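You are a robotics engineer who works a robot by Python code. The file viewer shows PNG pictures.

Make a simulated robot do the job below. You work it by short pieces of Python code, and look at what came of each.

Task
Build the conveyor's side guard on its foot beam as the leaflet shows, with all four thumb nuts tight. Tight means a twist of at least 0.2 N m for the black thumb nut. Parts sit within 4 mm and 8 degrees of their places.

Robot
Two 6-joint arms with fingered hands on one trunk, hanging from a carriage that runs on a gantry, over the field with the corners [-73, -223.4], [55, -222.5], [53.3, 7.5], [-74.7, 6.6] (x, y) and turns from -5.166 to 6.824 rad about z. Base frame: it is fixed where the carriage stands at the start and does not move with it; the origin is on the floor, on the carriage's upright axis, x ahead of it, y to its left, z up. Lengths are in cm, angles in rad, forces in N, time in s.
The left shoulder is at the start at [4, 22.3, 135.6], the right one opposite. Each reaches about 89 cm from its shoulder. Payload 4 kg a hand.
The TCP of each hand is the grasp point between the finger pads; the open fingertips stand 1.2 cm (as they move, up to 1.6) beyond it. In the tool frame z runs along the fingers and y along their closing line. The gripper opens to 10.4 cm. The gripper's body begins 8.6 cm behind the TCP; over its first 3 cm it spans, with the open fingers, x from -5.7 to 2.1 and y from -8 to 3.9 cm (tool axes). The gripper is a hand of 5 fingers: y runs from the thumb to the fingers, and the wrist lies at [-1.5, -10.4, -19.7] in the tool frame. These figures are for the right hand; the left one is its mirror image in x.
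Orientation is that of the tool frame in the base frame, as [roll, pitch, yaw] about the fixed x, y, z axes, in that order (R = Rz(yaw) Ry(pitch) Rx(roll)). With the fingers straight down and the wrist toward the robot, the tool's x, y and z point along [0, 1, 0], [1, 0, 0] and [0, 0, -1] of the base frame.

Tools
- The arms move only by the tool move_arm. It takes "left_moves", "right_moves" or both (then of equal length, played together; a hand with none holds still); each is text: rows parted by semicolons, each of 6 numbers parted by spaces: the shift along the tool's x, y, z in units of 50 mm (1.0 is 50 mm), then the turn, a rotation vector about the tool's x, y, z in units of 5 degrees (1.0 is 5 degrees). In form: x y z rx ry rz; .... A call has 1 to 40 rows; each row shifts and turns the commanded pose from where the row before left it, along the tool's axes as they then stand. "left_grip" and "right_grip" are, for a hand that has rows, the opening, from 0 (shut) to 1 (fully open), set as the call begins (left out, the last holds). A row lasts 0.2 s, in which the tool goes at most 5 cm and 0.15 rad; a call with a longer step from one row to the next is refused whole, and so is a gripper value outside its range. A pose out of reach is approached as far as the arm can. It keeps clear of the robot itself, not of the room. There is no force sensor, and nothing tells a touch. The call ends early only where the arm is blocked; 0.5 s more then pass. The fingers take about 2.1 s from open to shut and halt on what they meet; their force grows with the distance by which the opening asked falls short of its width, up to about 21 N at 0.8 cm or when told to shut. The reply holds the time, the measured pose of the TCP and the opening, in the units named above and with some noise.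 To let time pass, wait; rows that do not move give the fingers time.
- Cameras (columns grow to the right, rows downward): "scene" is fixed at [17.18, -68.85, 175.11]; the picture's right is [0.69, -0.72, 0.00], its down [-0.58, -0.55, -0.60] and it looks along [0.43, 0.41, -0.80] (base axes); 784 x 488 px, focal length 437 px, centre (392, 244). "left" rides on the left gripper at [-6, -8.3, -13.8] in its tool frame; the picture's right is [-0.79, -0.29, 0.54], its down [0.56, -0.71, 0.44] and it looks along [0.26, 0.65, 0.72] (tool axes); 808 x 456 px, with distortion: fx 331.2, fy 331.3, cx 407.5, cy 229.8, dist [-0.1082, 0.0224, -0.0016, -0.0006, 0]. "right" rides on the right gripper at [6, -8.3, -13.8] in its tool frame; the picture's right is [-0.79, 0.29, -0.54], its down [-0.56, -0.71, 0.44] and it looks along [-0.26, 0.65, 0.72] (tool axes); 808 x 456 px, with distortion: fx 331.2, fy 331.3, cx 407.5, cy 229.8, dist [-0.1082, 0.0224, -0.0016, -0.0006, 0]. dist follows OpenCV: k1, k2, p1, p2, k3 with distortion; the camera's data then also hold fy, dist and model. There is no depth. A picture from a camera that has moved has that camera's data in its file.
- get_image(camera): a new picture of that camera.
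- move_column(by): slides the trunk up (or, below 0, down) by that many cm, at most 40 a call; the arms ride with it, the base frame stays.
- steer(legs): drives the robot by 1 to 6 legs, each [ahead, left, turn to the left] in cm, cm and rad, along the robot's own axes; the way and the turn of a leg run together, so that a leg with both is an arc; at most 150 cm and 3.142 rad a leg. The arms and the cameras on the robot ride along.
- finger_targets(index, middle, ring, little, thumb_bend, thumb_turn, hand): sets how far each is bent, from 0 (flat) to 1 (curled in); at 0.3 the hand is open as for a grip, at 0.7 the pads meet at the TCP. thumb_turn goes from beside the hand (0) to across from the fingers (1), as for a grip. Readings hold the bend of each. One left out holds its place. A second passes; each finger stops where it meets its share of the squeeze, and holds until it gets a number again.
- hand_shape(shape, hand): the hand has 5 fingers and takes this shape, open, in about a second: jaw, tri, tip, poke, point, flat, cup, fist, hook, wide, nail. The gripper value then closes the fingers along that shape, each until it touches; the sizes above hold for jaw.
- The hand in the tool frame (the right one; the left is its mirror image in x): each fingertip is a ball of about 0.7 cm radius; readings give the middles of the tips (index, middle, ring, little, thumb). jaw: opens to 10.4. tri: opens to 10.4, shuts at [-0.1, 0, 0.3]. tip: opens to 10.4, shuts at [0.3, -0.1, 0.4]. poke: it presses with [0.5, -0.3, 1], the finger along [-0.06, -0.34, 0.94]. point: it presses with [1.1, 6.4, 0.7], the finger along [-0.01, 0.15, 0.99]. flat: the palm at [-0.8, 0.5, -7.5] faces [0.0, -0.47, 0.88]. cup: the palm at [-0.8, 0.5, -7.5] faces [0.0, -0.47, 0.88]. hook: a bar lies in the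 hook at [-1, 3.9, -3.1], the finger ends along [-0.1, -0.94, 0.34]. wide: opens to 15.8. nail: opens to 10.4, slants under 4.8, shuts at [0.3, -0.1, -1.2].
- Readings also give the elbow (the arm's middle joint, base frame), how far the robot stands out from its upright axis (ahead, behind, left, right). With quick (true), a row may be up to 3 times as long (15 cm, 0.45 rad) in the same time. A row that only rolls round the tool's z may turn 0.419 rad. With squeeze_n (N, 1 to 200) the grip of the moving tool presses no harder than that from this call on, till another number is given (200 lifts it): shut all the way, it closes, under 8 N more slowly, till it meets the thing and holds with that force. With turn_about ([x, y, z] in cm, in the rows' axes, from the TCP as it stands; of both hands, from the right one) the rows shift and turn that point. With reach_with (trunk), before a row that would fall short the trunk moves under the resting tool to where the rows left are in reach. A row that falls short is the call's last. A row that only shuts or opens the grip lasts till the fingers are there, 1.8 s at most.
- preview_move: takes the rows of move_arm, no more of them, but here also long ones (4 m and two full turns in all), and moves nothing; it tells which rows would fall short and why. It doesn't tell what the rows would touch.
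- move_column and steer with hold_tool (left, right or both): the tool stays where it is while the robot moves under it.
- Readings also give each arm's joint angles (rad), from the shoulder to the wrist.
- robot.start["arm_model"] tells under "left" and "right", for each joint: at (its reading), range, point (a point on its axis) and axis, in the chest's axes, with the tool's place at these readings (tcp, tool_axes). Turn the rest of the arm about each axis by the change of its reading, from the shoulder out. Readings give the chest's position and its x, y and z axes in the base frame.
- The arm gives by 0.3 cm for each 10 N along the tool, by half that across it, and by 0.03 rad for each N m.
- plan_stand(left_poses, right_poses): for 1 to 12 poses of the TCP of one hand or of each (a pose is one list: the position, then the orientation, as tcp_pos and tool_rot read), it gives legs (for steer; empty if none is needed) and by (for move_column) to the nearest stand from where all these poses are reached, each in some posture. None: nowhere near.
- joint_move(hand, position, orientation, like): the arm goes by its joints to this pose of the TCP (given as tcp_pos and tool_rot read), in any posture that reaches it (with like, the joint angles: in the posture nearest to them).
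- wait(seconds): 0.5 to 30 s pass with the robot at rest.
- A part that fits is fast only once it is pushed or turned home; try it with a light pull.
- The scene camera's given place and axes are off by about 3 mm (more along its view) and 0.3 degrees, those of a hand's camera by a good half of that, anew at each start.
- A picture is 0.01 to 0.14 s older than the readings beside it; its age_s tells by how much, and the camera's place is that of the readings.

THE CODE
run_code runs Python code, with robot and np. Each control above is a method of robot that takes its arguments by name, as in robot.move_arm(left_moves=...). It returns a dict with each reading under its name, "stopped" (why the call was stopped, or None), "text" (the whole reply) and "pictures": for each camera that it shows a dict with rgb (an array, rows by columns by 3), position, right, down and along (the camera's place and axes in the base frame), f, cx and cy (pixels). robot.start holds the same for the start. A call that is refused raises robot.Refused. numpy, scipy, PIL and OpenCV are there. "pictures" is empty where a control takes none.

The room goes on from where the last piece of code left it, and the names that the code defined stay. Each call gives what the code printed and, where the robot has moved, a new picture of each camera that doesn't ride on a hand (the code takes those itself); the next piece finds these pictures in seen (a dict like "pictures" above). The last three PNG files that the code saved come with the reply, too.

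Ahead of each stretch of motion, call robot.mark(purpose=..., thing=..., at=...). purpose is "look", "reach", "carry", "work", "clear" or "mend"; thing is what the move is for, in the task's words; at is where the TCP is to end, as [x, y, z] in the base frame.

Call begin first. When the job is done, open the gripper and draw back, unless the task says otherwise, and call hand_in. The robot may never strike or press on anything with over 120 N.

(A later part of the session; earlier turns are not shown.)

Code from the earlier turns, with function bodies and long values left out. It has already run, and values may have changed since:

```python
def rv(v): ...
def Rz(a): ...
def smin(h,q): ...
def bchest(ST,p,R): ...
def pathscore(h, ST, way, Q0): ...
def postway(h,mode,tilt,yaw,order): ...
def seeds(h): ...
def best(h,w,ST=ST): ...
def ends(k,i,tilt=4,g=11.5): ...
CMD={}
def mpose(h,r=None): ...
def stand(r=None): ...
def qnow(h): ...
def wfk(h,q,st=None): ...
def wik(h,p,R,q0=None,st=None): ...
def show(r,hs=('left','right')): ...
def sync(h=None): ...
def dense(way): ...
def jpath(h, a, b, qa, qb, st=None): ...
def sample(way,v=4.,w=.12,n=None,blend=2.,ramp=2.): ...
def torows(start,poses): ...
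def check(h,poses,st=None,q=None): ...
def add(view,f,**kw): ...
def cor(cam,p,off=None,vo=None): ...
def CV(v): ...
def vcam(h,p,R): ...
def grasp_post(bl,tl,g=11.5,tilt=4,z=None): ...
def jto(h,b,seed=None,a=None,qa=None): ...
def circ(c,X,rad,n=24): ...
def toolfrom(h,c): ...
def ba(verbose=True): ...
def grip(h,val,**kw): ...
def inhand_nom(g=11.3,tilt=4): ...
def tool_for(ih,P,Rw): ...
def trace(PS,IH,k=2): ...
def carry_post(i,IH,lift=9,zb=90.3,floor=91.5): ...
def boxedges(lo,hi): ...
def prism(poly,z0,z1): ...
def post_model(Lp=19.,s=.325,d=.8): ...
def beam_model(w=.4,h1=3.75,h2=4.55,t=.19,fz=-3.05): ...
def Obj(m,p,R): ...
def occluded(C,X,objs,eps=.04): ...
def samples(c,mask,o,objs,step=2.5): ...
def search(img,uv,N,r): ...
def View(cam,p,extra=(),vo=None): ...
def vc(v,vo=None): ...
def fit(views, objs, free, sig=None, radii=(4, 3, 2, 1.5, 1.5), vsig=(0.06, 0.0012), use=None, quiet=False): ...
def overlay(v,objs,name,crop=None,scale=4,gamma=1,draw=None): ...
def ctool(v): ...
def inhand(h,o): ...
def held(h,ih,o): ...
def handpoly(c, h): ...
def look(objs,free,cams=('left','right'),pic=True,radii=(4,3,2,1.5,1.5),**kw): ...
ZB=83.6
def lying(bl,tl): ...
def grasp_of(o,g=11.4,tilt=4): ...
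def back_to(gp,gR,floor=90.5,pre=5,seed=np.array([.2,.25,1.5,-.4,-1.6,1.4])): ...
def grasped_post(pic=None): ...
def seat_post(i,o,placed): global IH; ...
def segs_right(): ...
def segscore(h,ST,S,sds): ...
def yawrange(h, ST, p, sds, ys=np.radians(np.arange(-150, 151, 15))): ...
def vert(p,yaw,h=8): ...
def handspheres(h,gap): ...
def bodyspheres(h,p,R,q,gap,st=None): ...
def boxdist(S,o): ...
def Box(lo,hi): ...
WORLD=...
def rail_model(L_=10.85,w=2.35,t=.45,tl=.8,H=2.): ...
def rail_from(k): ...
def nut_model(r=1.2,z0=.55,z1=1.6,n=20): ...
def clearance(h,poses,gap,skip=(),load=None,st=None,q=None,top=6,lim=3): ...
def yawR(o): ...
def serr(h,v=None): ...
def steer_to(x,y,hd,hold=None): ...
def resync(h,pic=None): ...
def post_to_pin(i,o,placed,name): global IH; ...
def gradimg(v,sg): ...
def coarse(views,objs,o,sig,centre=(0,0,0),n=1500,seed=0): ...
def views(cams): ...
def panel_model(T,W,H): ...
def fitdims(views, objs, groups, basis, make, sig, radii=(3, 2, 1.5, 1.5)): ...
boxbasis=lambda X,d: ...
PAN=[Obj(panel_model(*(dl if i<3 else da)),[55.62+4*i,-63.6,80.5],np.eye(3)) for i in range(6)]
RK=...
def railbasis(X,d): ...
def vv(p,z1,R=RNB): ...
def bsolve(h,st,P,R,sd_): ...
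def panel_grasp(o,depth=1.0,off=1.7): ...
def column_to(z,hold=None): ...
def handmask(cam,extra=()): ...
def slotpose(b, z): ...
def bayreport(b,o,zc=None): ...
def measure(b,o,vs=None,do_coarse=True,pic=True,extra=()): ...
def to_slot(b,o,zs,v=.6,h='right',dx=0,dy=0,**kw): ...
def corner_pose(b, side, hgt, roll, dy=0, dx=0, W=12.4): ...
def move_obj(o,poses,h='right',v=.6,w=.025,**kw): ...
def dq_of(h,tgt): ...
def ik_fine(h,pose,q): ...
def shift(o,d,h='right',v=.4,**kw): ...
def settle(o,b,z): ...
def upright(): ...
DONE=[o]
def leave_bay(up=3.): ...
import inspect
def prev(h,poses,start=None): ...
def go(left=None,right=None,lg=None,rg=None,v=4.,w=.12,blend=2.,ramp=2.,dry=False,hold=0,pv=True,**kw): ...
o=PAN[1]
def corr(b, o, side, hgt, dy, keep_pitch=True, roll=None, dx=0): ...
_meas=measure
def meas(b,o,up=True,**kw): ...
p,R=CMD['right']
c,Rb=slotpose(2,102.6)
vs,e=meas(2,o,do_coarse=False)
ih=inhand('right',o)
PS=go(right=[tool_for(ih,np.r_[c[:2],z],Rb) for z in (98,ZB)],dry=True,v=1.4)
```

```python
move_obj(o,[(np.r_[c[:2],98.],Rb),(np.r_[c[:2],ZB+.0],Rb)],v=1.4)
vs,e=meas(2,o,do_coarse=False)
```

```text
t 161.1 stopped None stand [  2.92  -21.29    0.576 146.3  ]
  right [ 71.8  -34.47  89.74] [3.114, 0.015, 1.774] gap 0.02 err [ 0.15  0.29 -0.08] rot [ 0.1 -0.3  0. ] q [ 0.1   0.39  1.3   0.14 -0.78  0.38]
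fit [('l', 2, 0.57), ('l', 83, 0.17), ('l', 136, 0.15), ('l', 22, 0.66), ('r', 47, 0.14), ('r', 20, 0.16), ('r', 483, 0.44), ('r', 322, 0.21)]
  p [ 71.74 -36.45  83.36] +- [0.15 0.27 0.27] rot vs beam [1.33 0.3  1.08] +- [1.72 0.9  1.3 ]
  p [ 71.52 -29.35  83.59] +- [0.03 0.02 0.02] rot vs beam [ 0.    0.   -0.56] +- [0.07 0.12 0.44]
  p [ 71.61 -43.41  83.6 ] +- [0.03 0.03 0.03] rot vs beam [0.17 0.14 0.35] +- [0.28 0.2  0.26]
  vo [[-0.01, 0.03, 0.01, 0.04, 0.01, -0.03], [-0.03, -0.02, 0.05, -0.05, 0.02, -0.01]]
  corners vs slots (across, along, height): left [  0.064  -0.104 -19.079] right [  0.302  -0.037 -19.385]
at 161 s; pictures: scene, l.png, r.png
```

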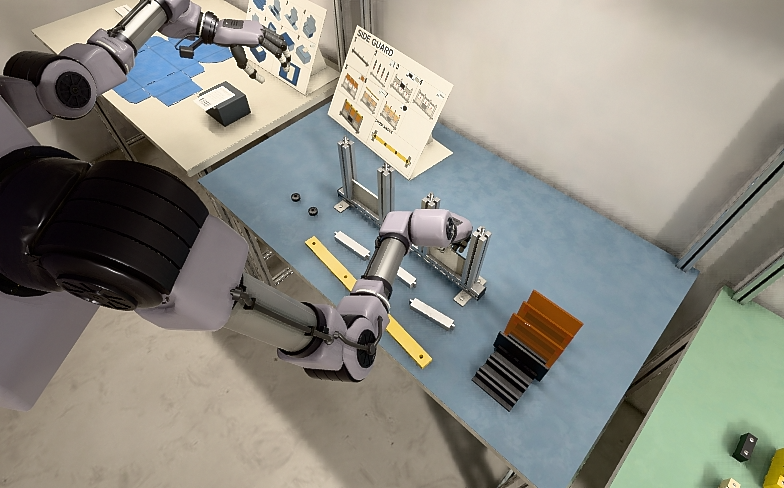

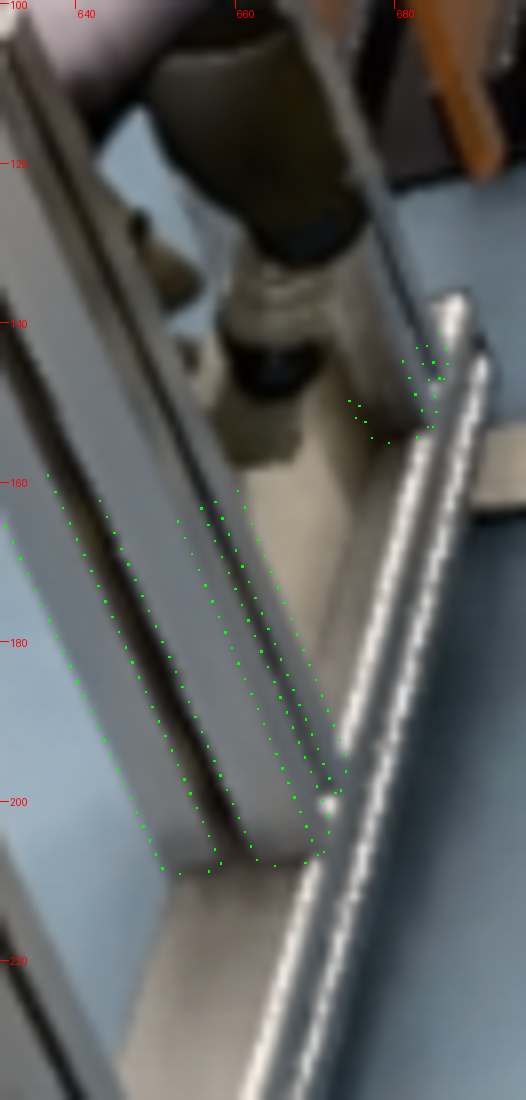

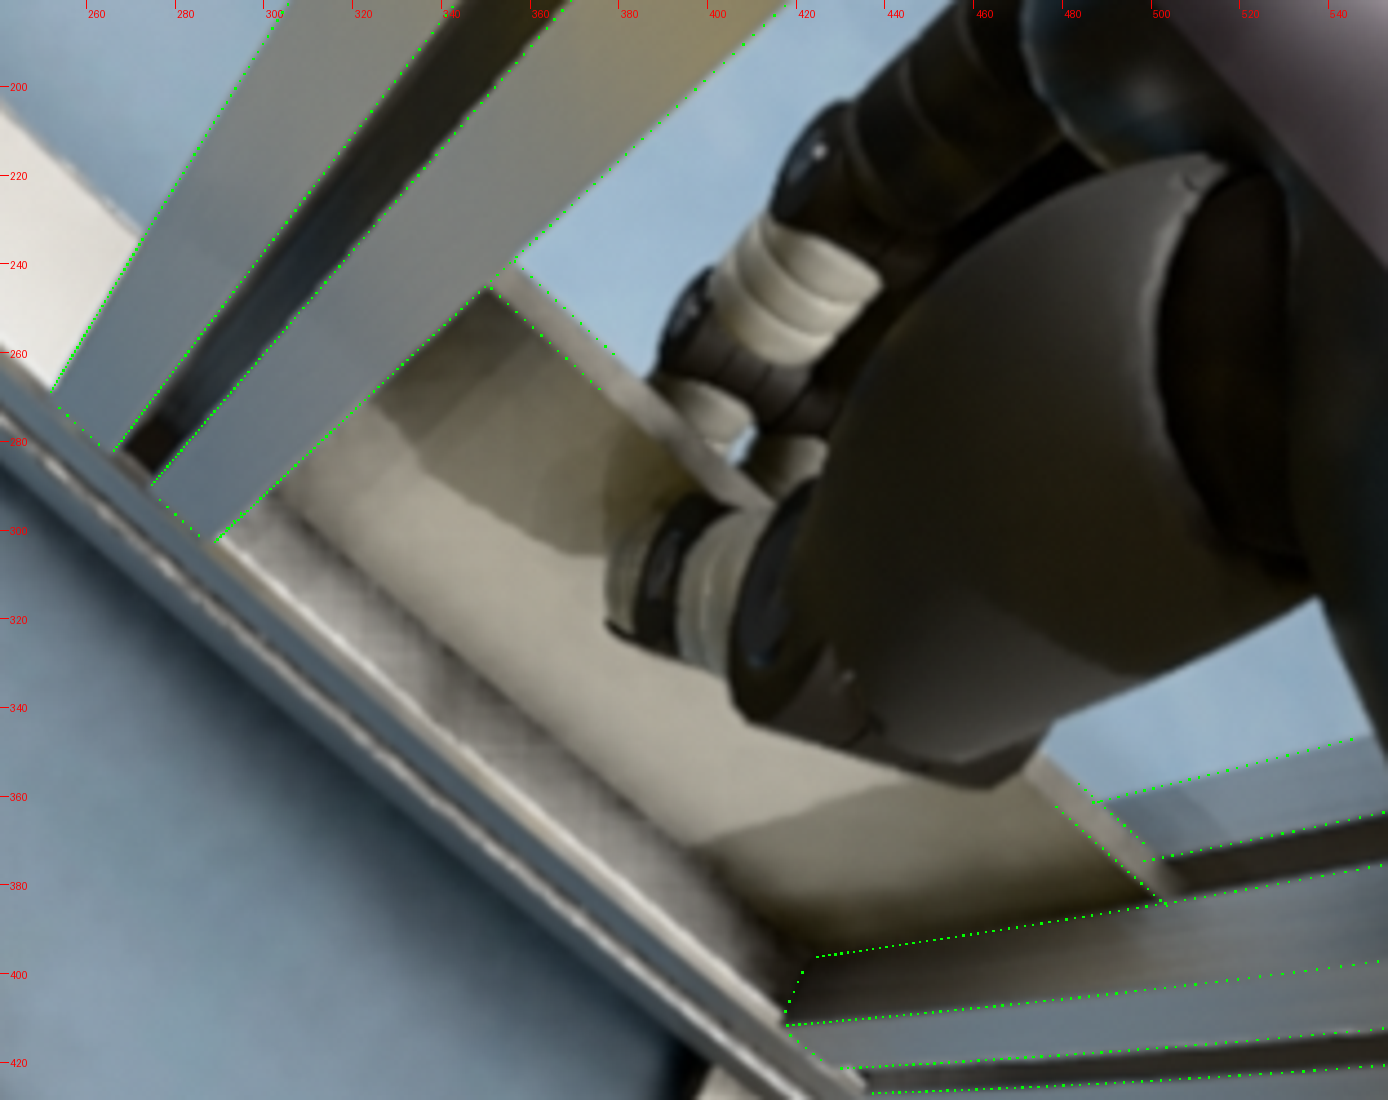

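```python
upright();settle(o,2,ZB);DONE.append(o) if isinstance(DONE,list) else None
print(type(DONE),WORLD['low1'].keys(),WORLD['low1'].get('B',None) or WORLD['low1']['m']['B'])
WORLD['low3']=o
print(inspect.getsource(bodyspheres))
o2=PAN[2];print(o2['p'],PAN[3]['p'])
g=panel_grasp(o2)
for pit in (0,4,8):
  for yaw in (0,4):
    for gap in (1.6,2.0,2.4):
        R=Rz(np.radians(yaw))@rv([0,-np.radians(pit),0])@g[1]
        print(pit,yaw,gap,R[:,2].round(2),end='');clearance('right',[(g[0]+[0,0,z],R) for z in(4,2,1,0)],gap,skip=('pan2',),q=np.array([-.59,.85,1.33,.4,-.25,.78]),top=2)
```

```text
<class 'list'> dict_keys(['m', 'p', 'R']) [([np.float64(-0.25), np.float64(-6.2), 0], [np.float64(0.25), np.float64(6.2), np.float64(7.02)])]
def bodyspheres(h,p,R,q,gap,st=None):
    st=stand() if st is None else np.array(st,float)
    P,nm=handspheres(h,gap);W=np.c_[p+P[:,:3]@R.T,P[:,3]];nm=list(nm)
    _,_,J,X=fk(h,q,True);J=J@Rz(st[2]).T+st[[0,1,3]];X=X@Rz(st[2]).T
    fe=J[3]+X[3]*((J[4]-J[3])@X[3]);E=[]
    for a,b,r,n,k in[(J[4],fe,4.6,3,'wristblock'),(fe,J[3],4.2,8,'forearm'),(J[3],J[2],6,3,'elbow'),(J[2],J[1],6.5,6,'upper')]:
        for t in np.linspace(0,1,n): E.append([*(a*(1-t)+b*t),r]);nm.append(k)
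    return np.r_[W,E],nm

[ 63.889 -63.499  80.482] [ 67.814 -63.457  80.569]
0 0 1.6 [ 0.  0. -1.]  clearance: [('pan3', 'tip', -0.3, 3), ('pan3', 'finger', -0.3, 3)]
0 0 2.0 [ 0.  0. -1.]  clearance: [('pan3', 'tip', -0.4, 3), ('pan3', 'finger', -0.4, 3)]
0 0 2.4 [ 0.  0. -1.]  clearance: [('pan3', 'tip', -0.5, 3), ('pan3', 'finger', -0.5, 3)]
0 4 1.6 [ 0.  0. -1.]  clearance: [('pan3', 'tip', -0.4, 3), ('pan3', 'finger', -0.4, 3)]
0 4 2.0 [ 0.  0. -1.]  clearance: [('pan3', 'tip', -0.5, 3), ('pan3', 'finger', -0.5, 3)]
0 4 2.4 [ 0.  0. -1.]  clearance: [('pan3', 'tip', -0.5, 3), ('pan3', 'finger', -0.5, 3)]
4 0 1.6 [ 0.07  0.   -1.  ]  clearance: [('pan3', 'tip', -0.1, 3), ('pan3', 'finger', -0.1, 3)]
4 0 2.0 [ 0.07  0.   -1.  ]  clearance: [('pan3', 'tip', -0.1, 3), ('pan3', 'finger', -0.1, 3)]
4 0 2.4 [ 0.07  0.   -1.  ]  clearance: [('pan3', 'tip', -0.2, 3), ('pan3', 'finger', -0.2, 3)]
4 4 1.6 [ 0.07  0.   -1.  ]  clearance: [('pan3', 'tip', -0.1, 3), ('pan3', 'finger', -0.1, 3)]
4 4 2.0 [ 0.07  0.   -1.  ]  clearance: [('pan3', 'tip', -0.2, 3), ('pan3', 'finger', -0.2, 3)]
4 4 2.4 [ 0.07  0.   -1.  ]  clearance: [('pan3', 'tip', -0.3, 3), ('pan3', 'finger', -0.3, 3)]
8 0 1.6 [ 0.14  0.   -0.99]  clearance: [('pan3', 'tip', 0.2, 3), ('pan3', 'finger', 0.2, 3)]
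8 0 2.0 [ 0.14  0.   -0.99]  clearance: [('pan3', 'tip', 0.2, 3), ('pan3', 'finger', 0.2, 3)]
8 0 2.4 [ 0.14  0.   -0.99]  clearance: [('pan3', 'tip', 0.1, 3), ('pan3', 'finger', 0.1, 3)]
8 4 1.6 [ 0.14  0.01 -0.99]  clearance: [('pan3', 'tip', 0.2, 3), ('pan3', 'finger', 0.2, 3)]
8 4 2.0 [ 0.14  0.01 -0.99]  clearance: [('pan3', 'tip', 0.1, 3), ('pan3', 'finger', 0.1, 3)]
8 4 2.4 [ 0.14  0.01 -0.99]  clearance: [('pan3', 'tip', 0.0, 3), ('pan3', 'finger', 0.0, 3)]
at 161 s; pictures: none, as the robot has not moved
```

```python
def black_grasp(o2):
    g=panel_grasp(o2,depth=.95);return g[0]+[-.3,0,0],rv([0,-np.radians(7),0])@Rz(np.radians(2))@g[1]
g=black_grasp(o2)
clearance('right',[(g[0]+[0,0,z],g[1]) for z in(4,2,1,0)],2.3,q=np.array([-.59,.85,1.33,.4,-.25,.78]),top=4)
p,R=CMD['right']
W=[(p+[0,0,2.8],R),(p+[-9,-.5,5],R),(np.array([61.5,-48,93.5]),g[1]),(g[0]+[-.6,2,3.8],g[1]),(g[0]+[-.3,0,2.6],g[1])]
PS=go(right=W,dry=True,v=3.5);clearance('right',PS['right'],2.4)
```

```text
clearance: [('pan3', 'tip', 0.3, 3), ('pan3', 'finger', 0.3, 3), ('pan2', 'tip', 0.6, 3), ('pan2', 'finger', 2.8, 3)]
right n 13 margin 0.53 smin 0.07 dq 0.18 q [-0.57  0.86  1.25 -0.13 -0.16  1.35]
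  preview: every row is in reach
right fingertips at the last pose, as now bent (base frame): [[64.2, -61.0, 89.1], [63.9, -62.6, 89.1], [63.7, -64.2, 89.5], [63.6, -66.0, 90.6], [62.7, -61.7, 89.1]]
  clearance: [('low3', 'tip', 0.8, 0), ('post3', 'finger', 1.0, 1), ('post3', 'palm', 1.2, 0), ('pan3', 'tip', 1.3, 12), ('pan2', 'tip', 1.4, 12), ('post3', 'tip', 1.5, 1)]
at 161 s; pictures: scene
```

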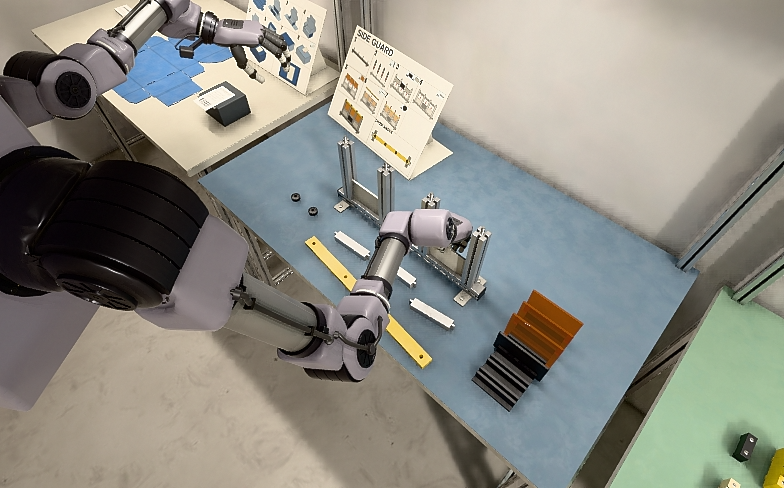

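```python
q0=np.array([-0.57,0.86,1.25,-0.13,-0.16,1.35])
for yaw in (2,6,-4):
  Rg=rv([0,-np.radians(7),0])@Rz(np.radians(yaw))@panel_grasp(o2)[1]
  print(yaw)
  for d in ([-.3,0,2.6],[0,0,1.3],[0,0,0],[-.2,0,3],[-1,6,4],[-2,12,5]):
    q,ok=wik('right',g[0]+d,Rg,q0);print('  ',d,ok,q.round(2),round(smin('right',q),2))
```

```text
2
   [-0.3, 0, 2.6] True [-0.57  0.86  1.25 -0.13 -0.16  1.35] 0.07
   [0, 0, 1.3] True [-0.51  0.82  1.21 -0.02 -0.16  1.18] 0.08
   [0, 0, 0] True [-0.47  0.78  1.17  0.04 -0.15  1.07] 0.08
   [-0.2, 0, 3] True [-0.58  0.88  1.26 -0.14 -0.17  1.37] 0.07
   [-1, 6, 4] True [-0.59  0.83  1.47 -0.13 -0.37  1.32] 0.16
   [-2, 12, 5] True [-0.54  0.74  1.63 -0.11 -0.56  1.19] 0.25
6
   [-0.3, 0, 2.6] True [-0.57  0.87  1.25 -0.03 -0.12  1.2 ] 0.06
   [0, 0, 1.3] True [-0.52  0.83  1.22  0.14 -0.13  0.98] 0.07
   [0, 0, 0] True [-0.47  0.79  1.19  0.23 -0.13  0.83] 0.08
   [-0.2, 0, 3] True [-0.59  0.88  1.26 -0.05 -0.12  1.23] 0.06
   [-1, 6, 4] True [-0.6   0.85  1.46 -0.09 -0.31  1.24] 0.14
   [-2, 12, 5] True [-0.55  0.76  1.62 -0.08 -0.51  1.13] 0.23
-4
   [-0.3, 0, 2.6] True [-0.57  0.85  1.27 -0.18 -0.25  1.47] 0.1
   [0, 0, 1.3] True [-0.51  0.81  1.22 -0.13 -0.23  1.36] 0.1
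   [0, 0, 0] True [-0.46  0.77  1.17 -0.12 -0.21  1.3 ] 0.09
   [-0.2, 0, 3] True [-0.58  0.86  1.29 -0.18 -0.25  1.48] 0.11
   [-1, 6, 4] True [-0.57  0.81  1.48 -0.15 -0.45  1.4 ] 0.2
   [-2, 12, 5] True [-0.52  0.71  1.64 -0.15 -0.64  1.28] 0.28
at 161 s; pictures: none, as the robot has not moved
```

```python
robot.mark(purpose='clear',thing='second grey panel',at=(p+[-9,-.5,5]).tolist())
grip('right',.22)
robot.mark(purpose='reach',thing='black panel',at=g[0].tolist())
go(right=W,v=3.5)
vs=views(('right',));objs=PAN[2:]+[RK]
fit(vs,objs,PAN[2:4],use=PAN[2:5],sig=[.15,.2,.15,.01,.02,.02],radii=(3,2,1.5,1.5));overlay(vs[0],objs,'r.png',(280,120,560,420),4,gamma=.7,draw=PAN[2:4])
print(black_grasp(o2)[0],g[0])
```

```text
t 162.5 stopped None stand [  2.92  -21.29    0.576 146.3  ]
  right [ 71.79 -34.47  89.71] [3.114, 0.017, 1.774] gap 2.23 err [ 0.14  0.29 -0.11] rot [-0.1 -0.3  0.1] q [ 0.1   0.39  1.29  0.14 -0.78  0.38]
  tips [[0.73, 1.95, 0.43], [-1.02, 1.91, 0.36], [-2.7, 1.7, 0.11], [-4.71, 1.98, -1.18], [-0.02, -2.0, 0.24]] bend [0.61, 0.61, 0.61, 0.61, 0.61, 1.0]
t 165.5 stopped None stand [  2.92  -21.29    0.576 146.3  ]
  right [ 63.48 -61.58  89.31] [3.023, 0.007, 1.606] gap 2.26 err [ 0.27  0.2  -0.2 ] rot [-0.2  0.2  0.3] q [-0.56  0.85  1.25 -0.06 -0.17  1.25]
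fit [('r', 146, 0.38), ('r', 127, 0.25), ('r', 124, 0.29)]
  p [ 63.77 -63.48  80.47] +- [0.07 0.03 0.11] rot vs beam [-0.27 -0.7  -0.21] +- [0.25 0.57 0.33]
  p [ 67.77 -63.44  80.55] +- [0.13 0.03 0.12] rot vs beam [ 0.19 -0.33 -1.32] +- [0.19 0.8  0.87]
  vo [[-0.09, -0.03, 0.0, -0.01, 0.04, 0.03]]
[ 63.38  -61.746  86.896] [ 63.514 -61.776  86.912]
at 166 s; pictures: scene, r.png
```

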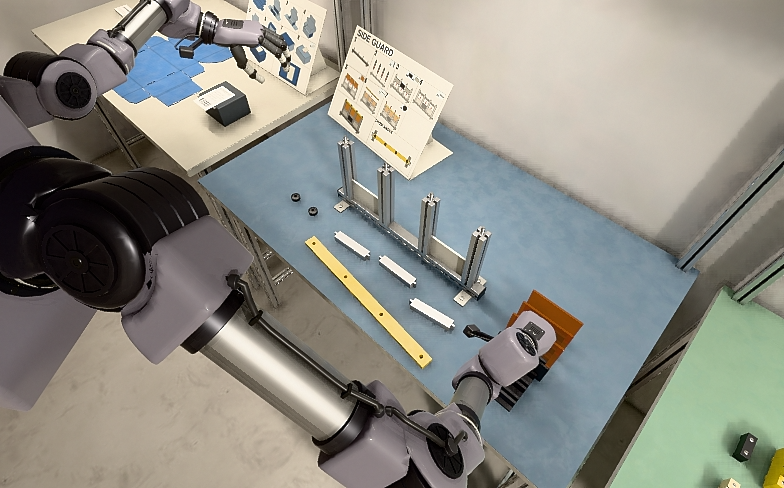

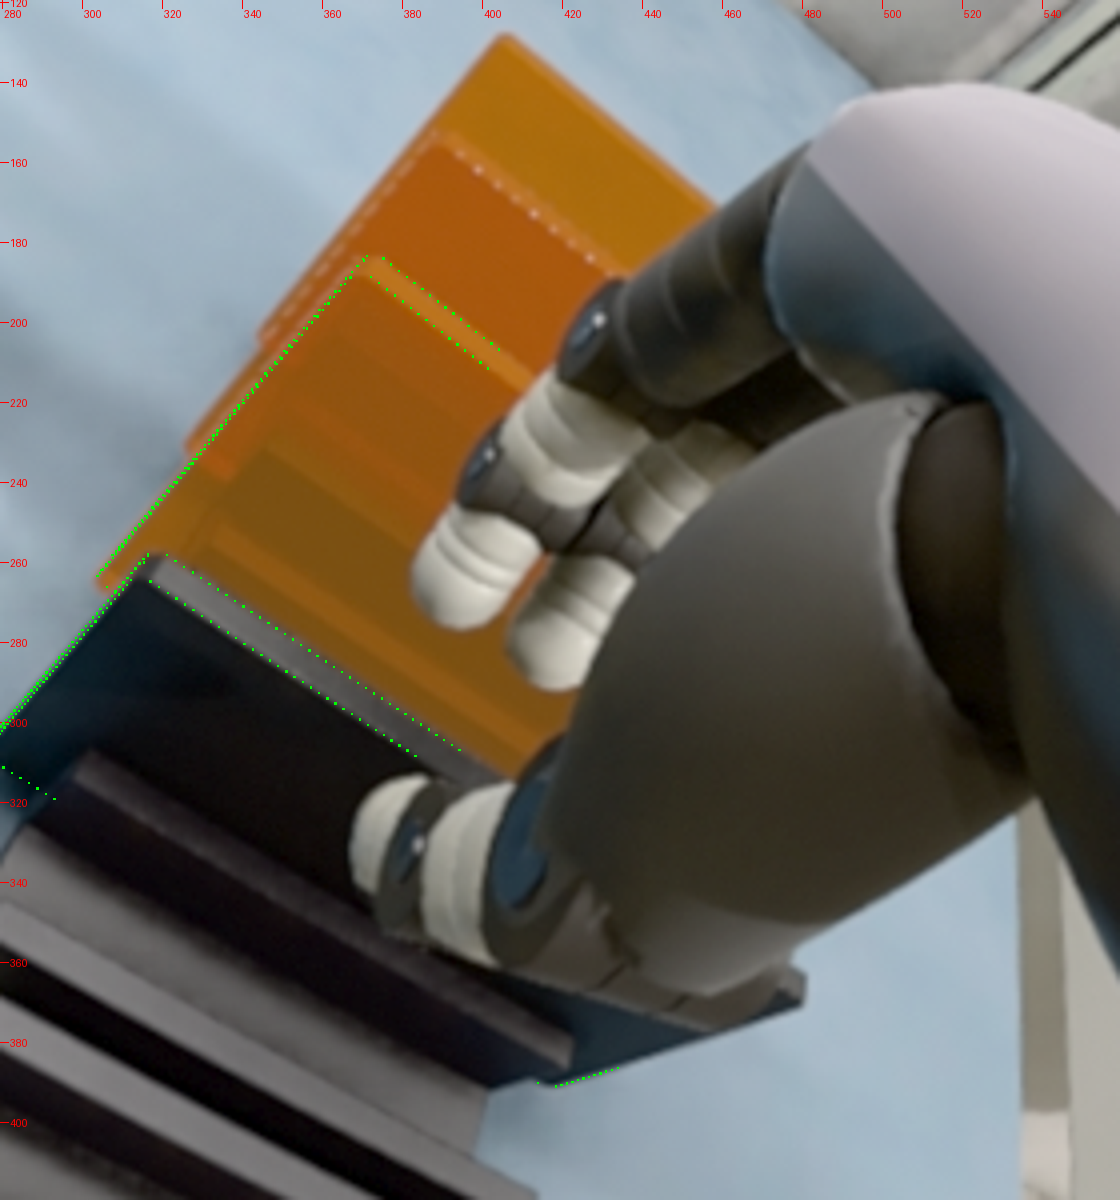

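```python
o=o2;g=black_grasp(o);g=(g[0]+[-.08,-.1,0],CMD['right'][1])
WORLD.pop('pan2',None)
go(right=[g],v=1.0)
grip('right',0)
ih=inhand('right',o)
vs=views(('right',));objs=PAN[2:]+[RK]
coarse(vs,objs,o,[.1,.05,.05,.01,.04,.03],(0,0,1),n=600)
fit(vs,objs,PAN[2:4],use=PAN[2:5],sig=[.15,.2,.15,.01,.05,.03],radii=(2.5,2,1.5,1.5));overlay(vs[0],objs,'r.png',(260,120,560,420),4,gamma=.7,draw=PAN[2:4])
```

```text
t 167.0 stopped None stand [  2.97  -21.19    0.576 146.39 ]
  right [ 63.29 -61.88  86.52] [3.014, 0.007, 1.605] gap 2.26 err [-0.01 -0.03 -0.38] rot [-0.2 -0.3  0.3] q [-0.45  0.77  1.14  0.02 -0.13  1.07]
t 168.7 stopped None stand [  2.97  -21.33    0.576 146.44 ]
  right [ 63.53 -61.77  86.74] [3.021, 0.01, 1.611] gap 0.1 err [ 0.23  0.08 -0.16] rot [-0.4  0.1  0.6] q [-0.46  0.78  1.17  0.08 -0.15  1.01]
  tips [[0.65, 0.6, 0.39], [-1.0, 0.63, 0.37], [-2.63, 0.66, 0.11], [-4.36, 0.32, -1.26], [0.01, -0.92, 0.22]] bend [0.7, 0.7, 0.7, 0.71, 0.68, 1.0]
  coarse [ 0.13 -0.    0.02] [ 0.4 -3.6  0.2]
fit [('r', 172, 0.18), ('r', 124, 0.2), ('r', 134, 0.25)]
  p [ 63.95 -63.49  80.45] +- [0.06 0.03 0.05] rot vs beam [ 0.09 -4.41 -0.19] +- [0.21 0.34 0.2 ]
  p [ 67.67 -63.44  80.48] +- [0.13 0.02 0.13] rot vs beam [-0.12  0.47 -2.1 ] +- [0.17 1.14 1.05]
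  vo [[-0.05, 0.02, 0.02, 0.01, 0.01, 0.02]]
at 169 s; pictures: scene, r.png
```

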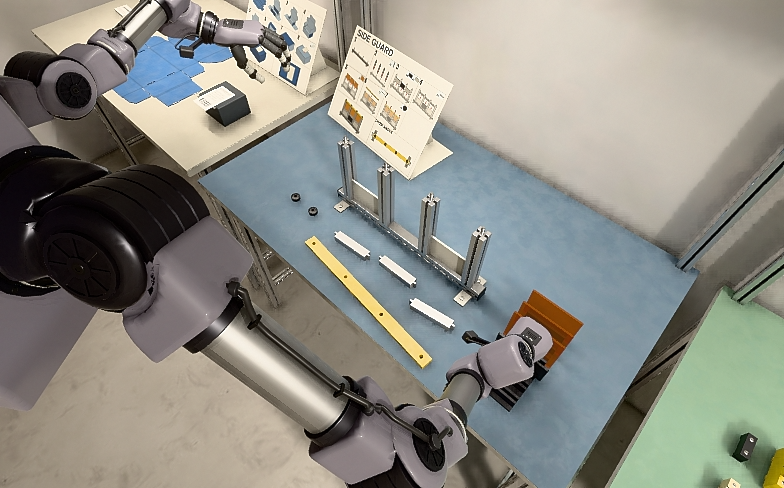

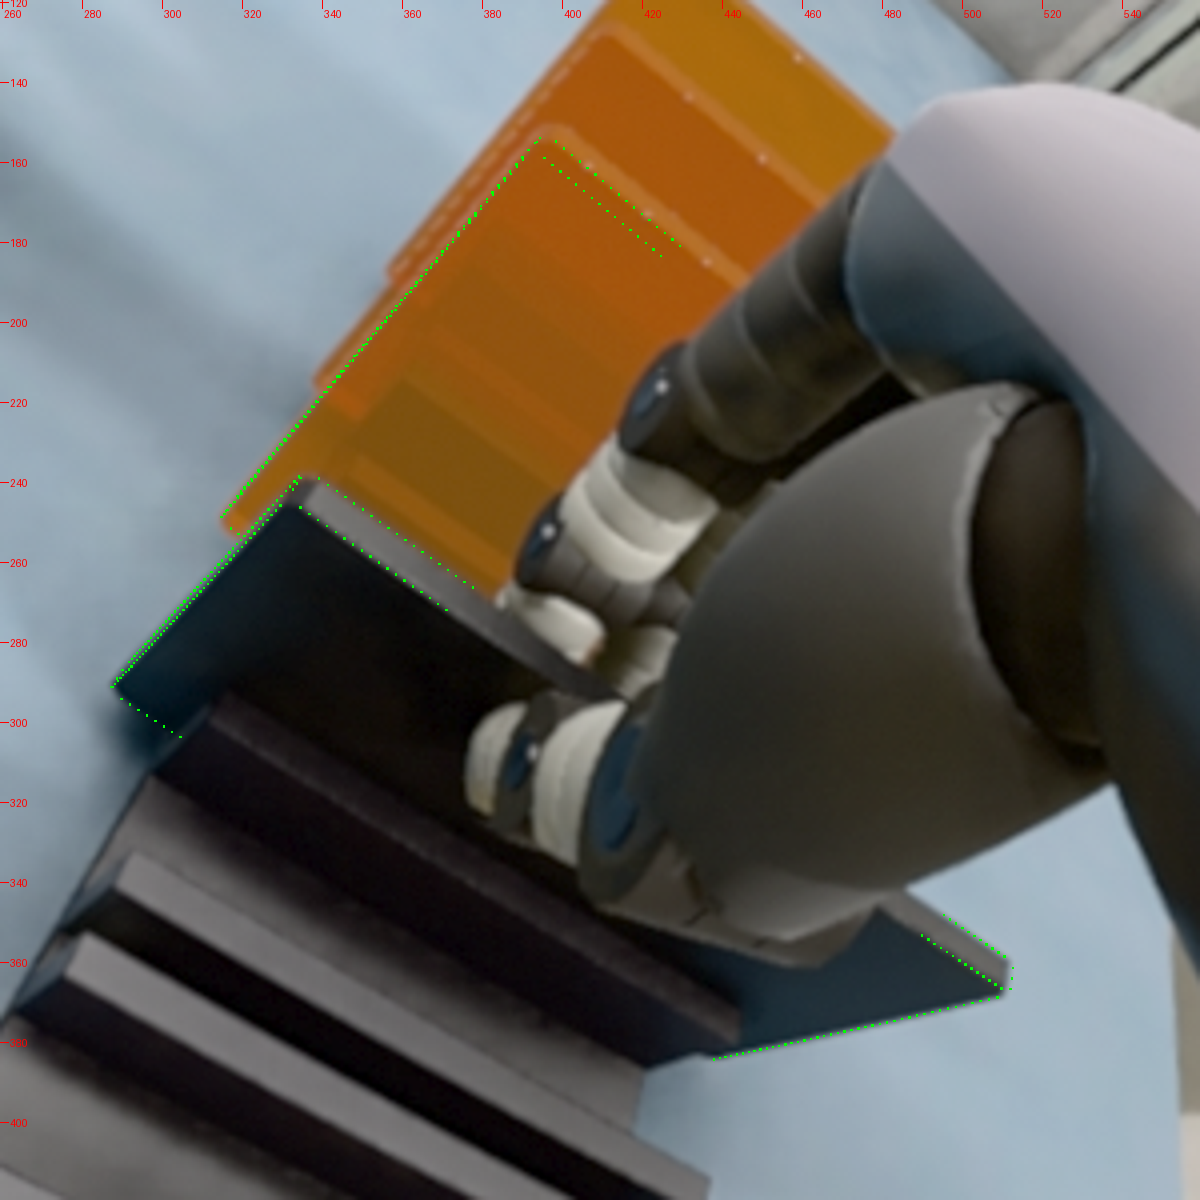

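```python
robot.mark(purpose='carry',thing='black panel',at=[71.6,-20.7,89.8])
p,R=CMD['right'];ih=inhand('right',o)
go(right=[(p+[-.3,0,3.3],R)],v=1.0);held('right',ih,o)
vs=views(('right',))
coarse(vs,objs,o,[.1,.1,.1,.02,.05,.1],(0,1.7,6),n=1500)
fit(vs,objs,[o],use=[o],sig=[.3,.15,.15,.05,.1,.1],radii=(2.5,2,1.5,1.2));overlay(vs[0],objs,'r.png',(260,120,560,420),4,gamma=.7,draw=[o,PAN[3]])
ih=inhand('right',o);print(ih)
```

```text
t 170.2 stopped None stand [  2.94  -21.32    0.576 146.44 ]
  right [ 63.3  -61.65  89.98] [3.024, 0.006, 1.607] gap 0.07 err [ 0.3   0.2  -0.22] rot [-0.1  0.3  0.4] q [-0.59  0.88  1.27 -0.13 -0.17  1.36]
  coarse [0.12 0.13 0.02] [ 1.5  1.6 -5.1]
fit [('r', 225, 0.22)]
  p [ 63.43 -63.24  83.77] +- [0.07 0.06 0.07] rot vs beam [ 1.58 -2.83 -5.22] +- [0.2  0.19 0.19]
  vo [[-0.0, 0.0, 0.01, 0.0, 0.0, -0.0]]
(array([-1.378, -0.4  ,  6.433]), array([[-0.113,  0.993, -0.028],
       [ 0.991,  0.115,  0.071],
       [ 0.074, -0.02 , -0.997]]))
at 170 s; pictures: scene, r.png
```

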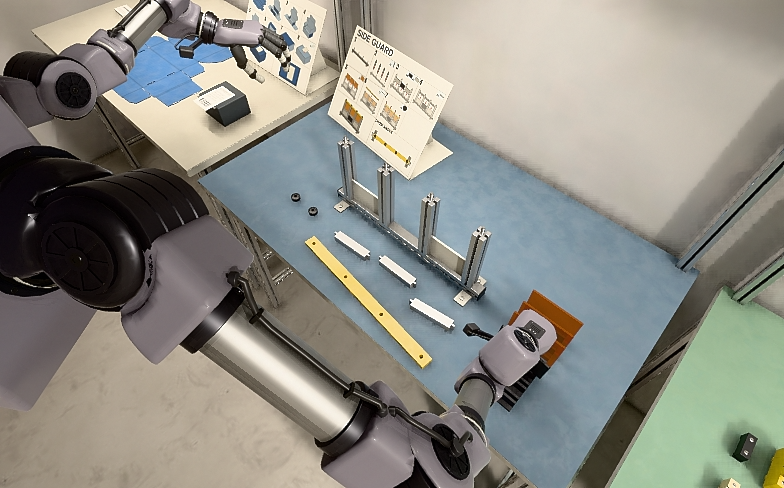

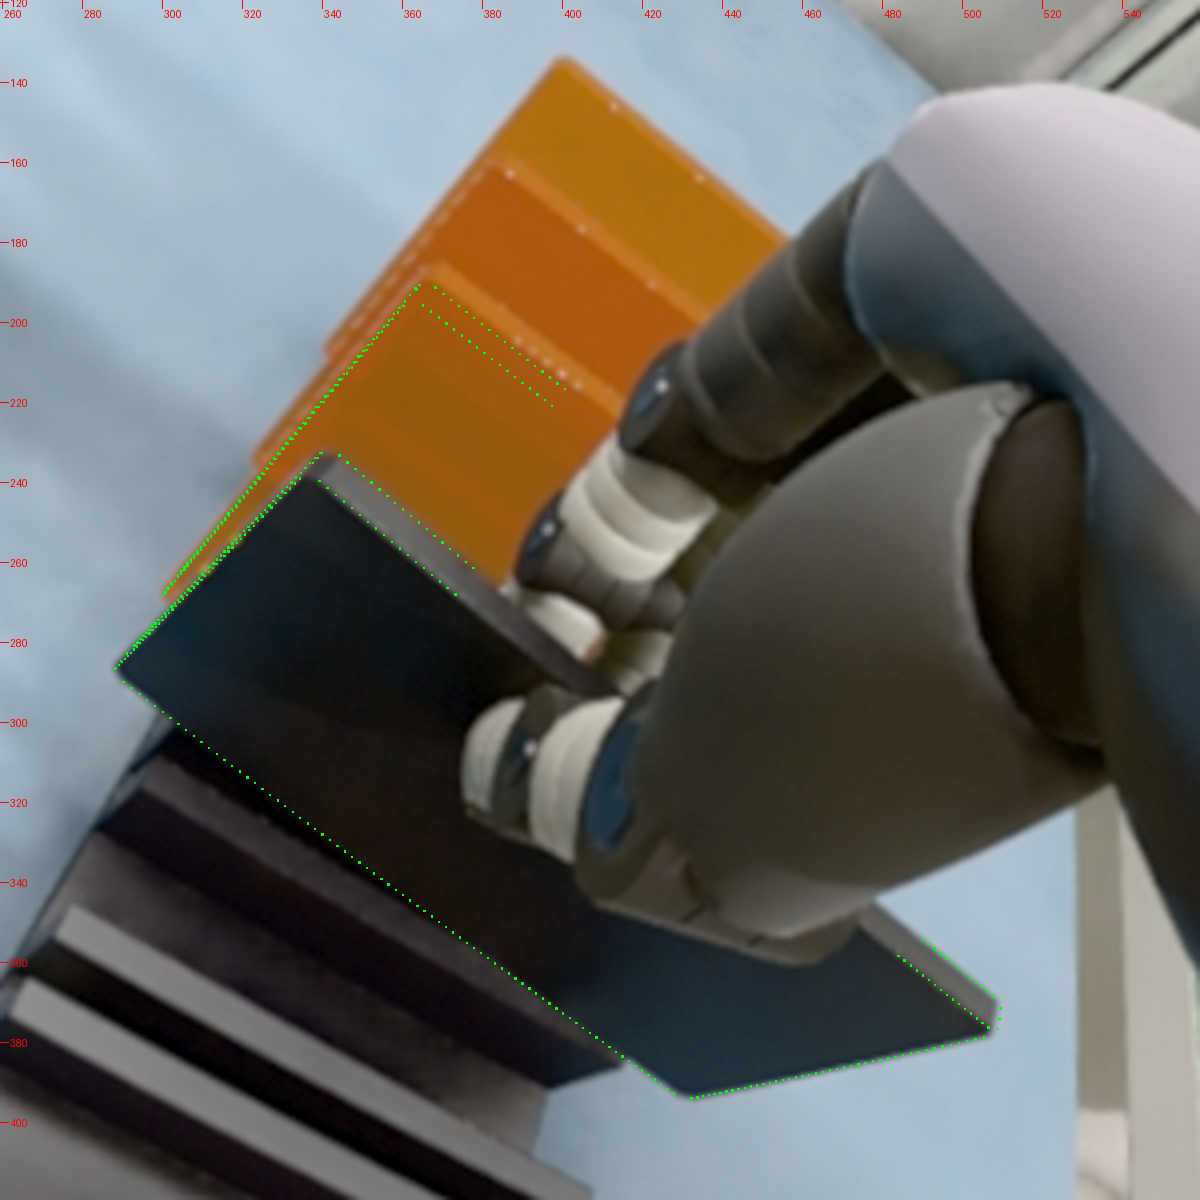

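```python
upright()
p,R=CMD['right']
tgt=tool_for(ih,*corner_pose(1,-1,2.7,1.5))
Wc=[(np.array([62.5,-50,92.5]),R),(np.array([63.5,-31,104]),tgt[1]),(np.array([66,-22,tgt[0][2]+.3]),tgt[1]),tgt]
PS=go(right=Wc,dry=True,v=3.5);clearance('right',PS['right'],0,load=(ih,o['m']))
r=prev('right',PS['right'])
if 'every row is in reach' in r['text']:
    go(right=Wc,v=3.5);held('right',ih,o)
    vs,e=meas(1,o)
```

```text
right n 17 margin 0.49 smin 0.07 dq 0.12 q [ 0.36  0.15  1.75 -0.15 -1.46  0.41]
  preview: every row is in reach
right fingertips at the last pose, as now bent (base frame): [[71.9, -20.2, 111.4], [72.0, -21.8, 111.4], [72.1, -23.4, 111.8], [71.9, -25.2, 112.9], [70.6, -21.0, 111.5]]
  clearance: [('post3', 'load', 0.9, 16), ('post2', 'load', 1.1, 16), ('rackbase', 'load', 1.4, 0), ('pan3', 'tip', 2.6, 0)]
  preview: every row is in reach
right fingertips at the last pose, as now bent (base frame): [[71.9, -20.2, 111.4], [72.0, -21.8, 111.4], [72.1, -23.4, 111.8], [71.9, -25.2, 112.9], [70.6, -21.0, 111.5]]
t 174.0 stopped None stand [  2.93  -21.33    0.576 146.44 ]
  right [ 71.3  -20.87 111.69] [3.071, 0.001, 1.694] gap 0.03 err [ 0.07  0.18 -0.21] rot [0.  0.2 0.1] q [ 0.37  0.15  1.74 -0.15 -1.46  0.41]
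  coarse [-0.2  -0.   -0.13] [-0.5 -0.4 -0.5]
fit [('l', 76, 0.15), ('l', 84, 0.18), ('l', 325, 0.21), ('l', 268, 0.15), ('r', 233, 0.09), ('r', 70, 0.16), ('r', 290, 0.28), ('r', 402, 0.23)]
  p [ 71.16 -22.39 105.43] +- [0.03 0.03 0.04] rot vs beam [ 1.54 -0.19 -0.5 ] +- [0.16 0.14 0.13]
  p [ 71.43 -15.4   83.59] +- [0.02 0.02 0.03] rot vs beam [-0.    0.02 -0.08] +- [0.08 0.1  0.4 ]
  p [ 71.54 -29.4   83.59] +- [0.03 0.03 0.03] rot vs beam [0.2  0.13 0.34] +- [0.14 0.1  0.37]
  vo [[-0.03, 0.03, -0.0, 0.03, 0.0, -0.02], [0.0, 0.03, -0.07, 0.01, 0.04, 0.01]]
  corners vs slots (across, along, height): left [-0.276  0.009  3.013] right [-0.426  0.091  2.669]
at 174 s; pictures: scene, l.png, r.png
```

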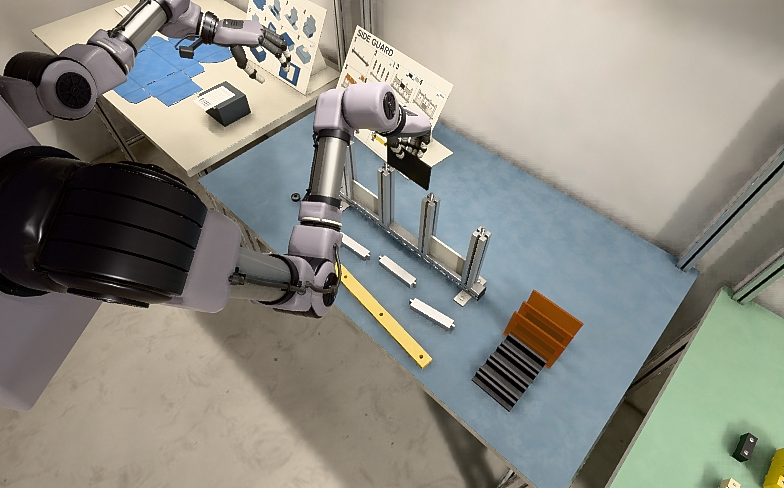

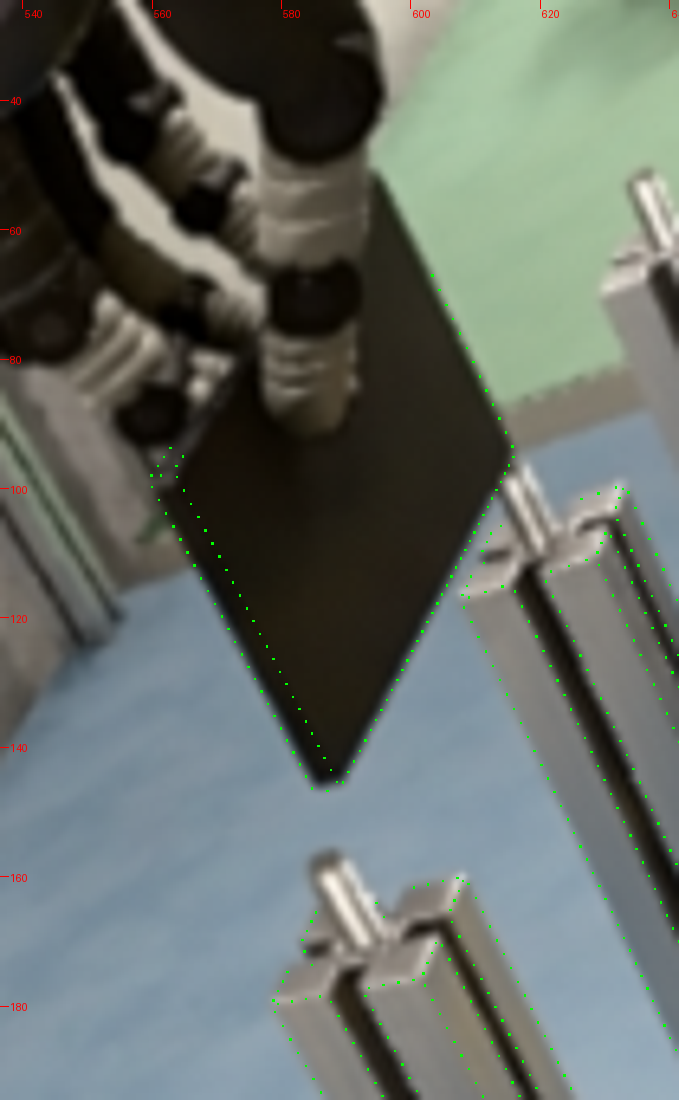

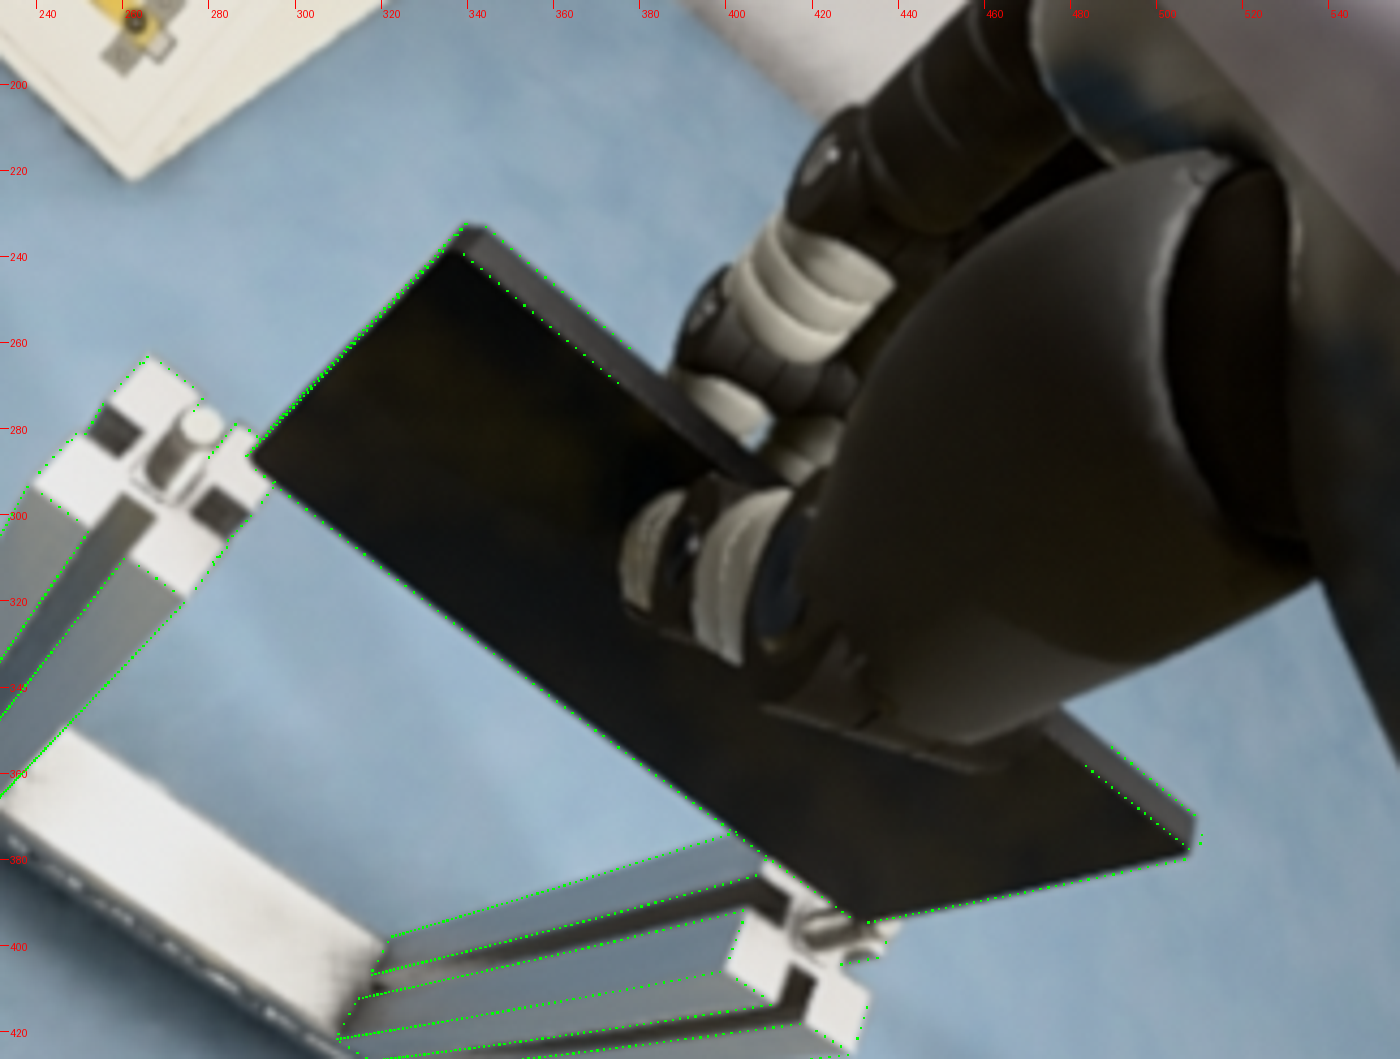

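```python
move_obj(o,[corner_pose(1,-1,1.4,3.5,dy=.22),corner_pose(1,-1,.25,3.5,dy=.22)],v=.7)
vs,e=meas(1,o)
```

```text
t 175.5 stopped None stand [  2.93  -21.32    0.576 146.44 ]
  right [ 71.63 -20.85 109.51] [3.064, -0.033, 1.705] gap 0.03 err [ 0.04  0.25 -0.23] rot [ 0.  -0.1  0. ] q [ 0.33  0.17  1.72 -0.11 -1.38  0.44]
  coarse [ 0.18 -0.12 -0.13] [-0.3  0.3 -0.7]
fit [('l', 71, 0.16), ('l', 85, 0.17), ('l', 326, 0.21), ('l', 260, 0.15), ('r', 229, 0.11), ('r', 65, 0.17), ('r', 374, 0.26), ('r', 424, 0.23)]
  p [ 71.58 -22.26 103.29] +- [0.03 0.03 0.04] rot vs beam [ 3.55 -0.5   0.02] +- [0.17 0.14 0.13]
  p [ 71.43 -15.41  83.58] +- [0.02 0.02 0.03] rot vs beam [-0.04  0.   -0.21] +- [0.07 0.1  0.32]
  p [ 71.54 -29.4   83.59] +- [0.03 0.03 0.03] rot vs beam [0.17 0.11 0.35] +- [0.13 0.1  0.34]
  vo [[-0.03, 0.03, 0.0, 0.04, 0.01, -0.02], [0.0, 0.01, -0.1, 0.01, 0.03, -0.03]]
  corners vs slots (across, along, height): left [0.097 0.123 1.088] right [0.062 0.21  0.311]
at 176 s; pictures: scene, l.png, r.png
```

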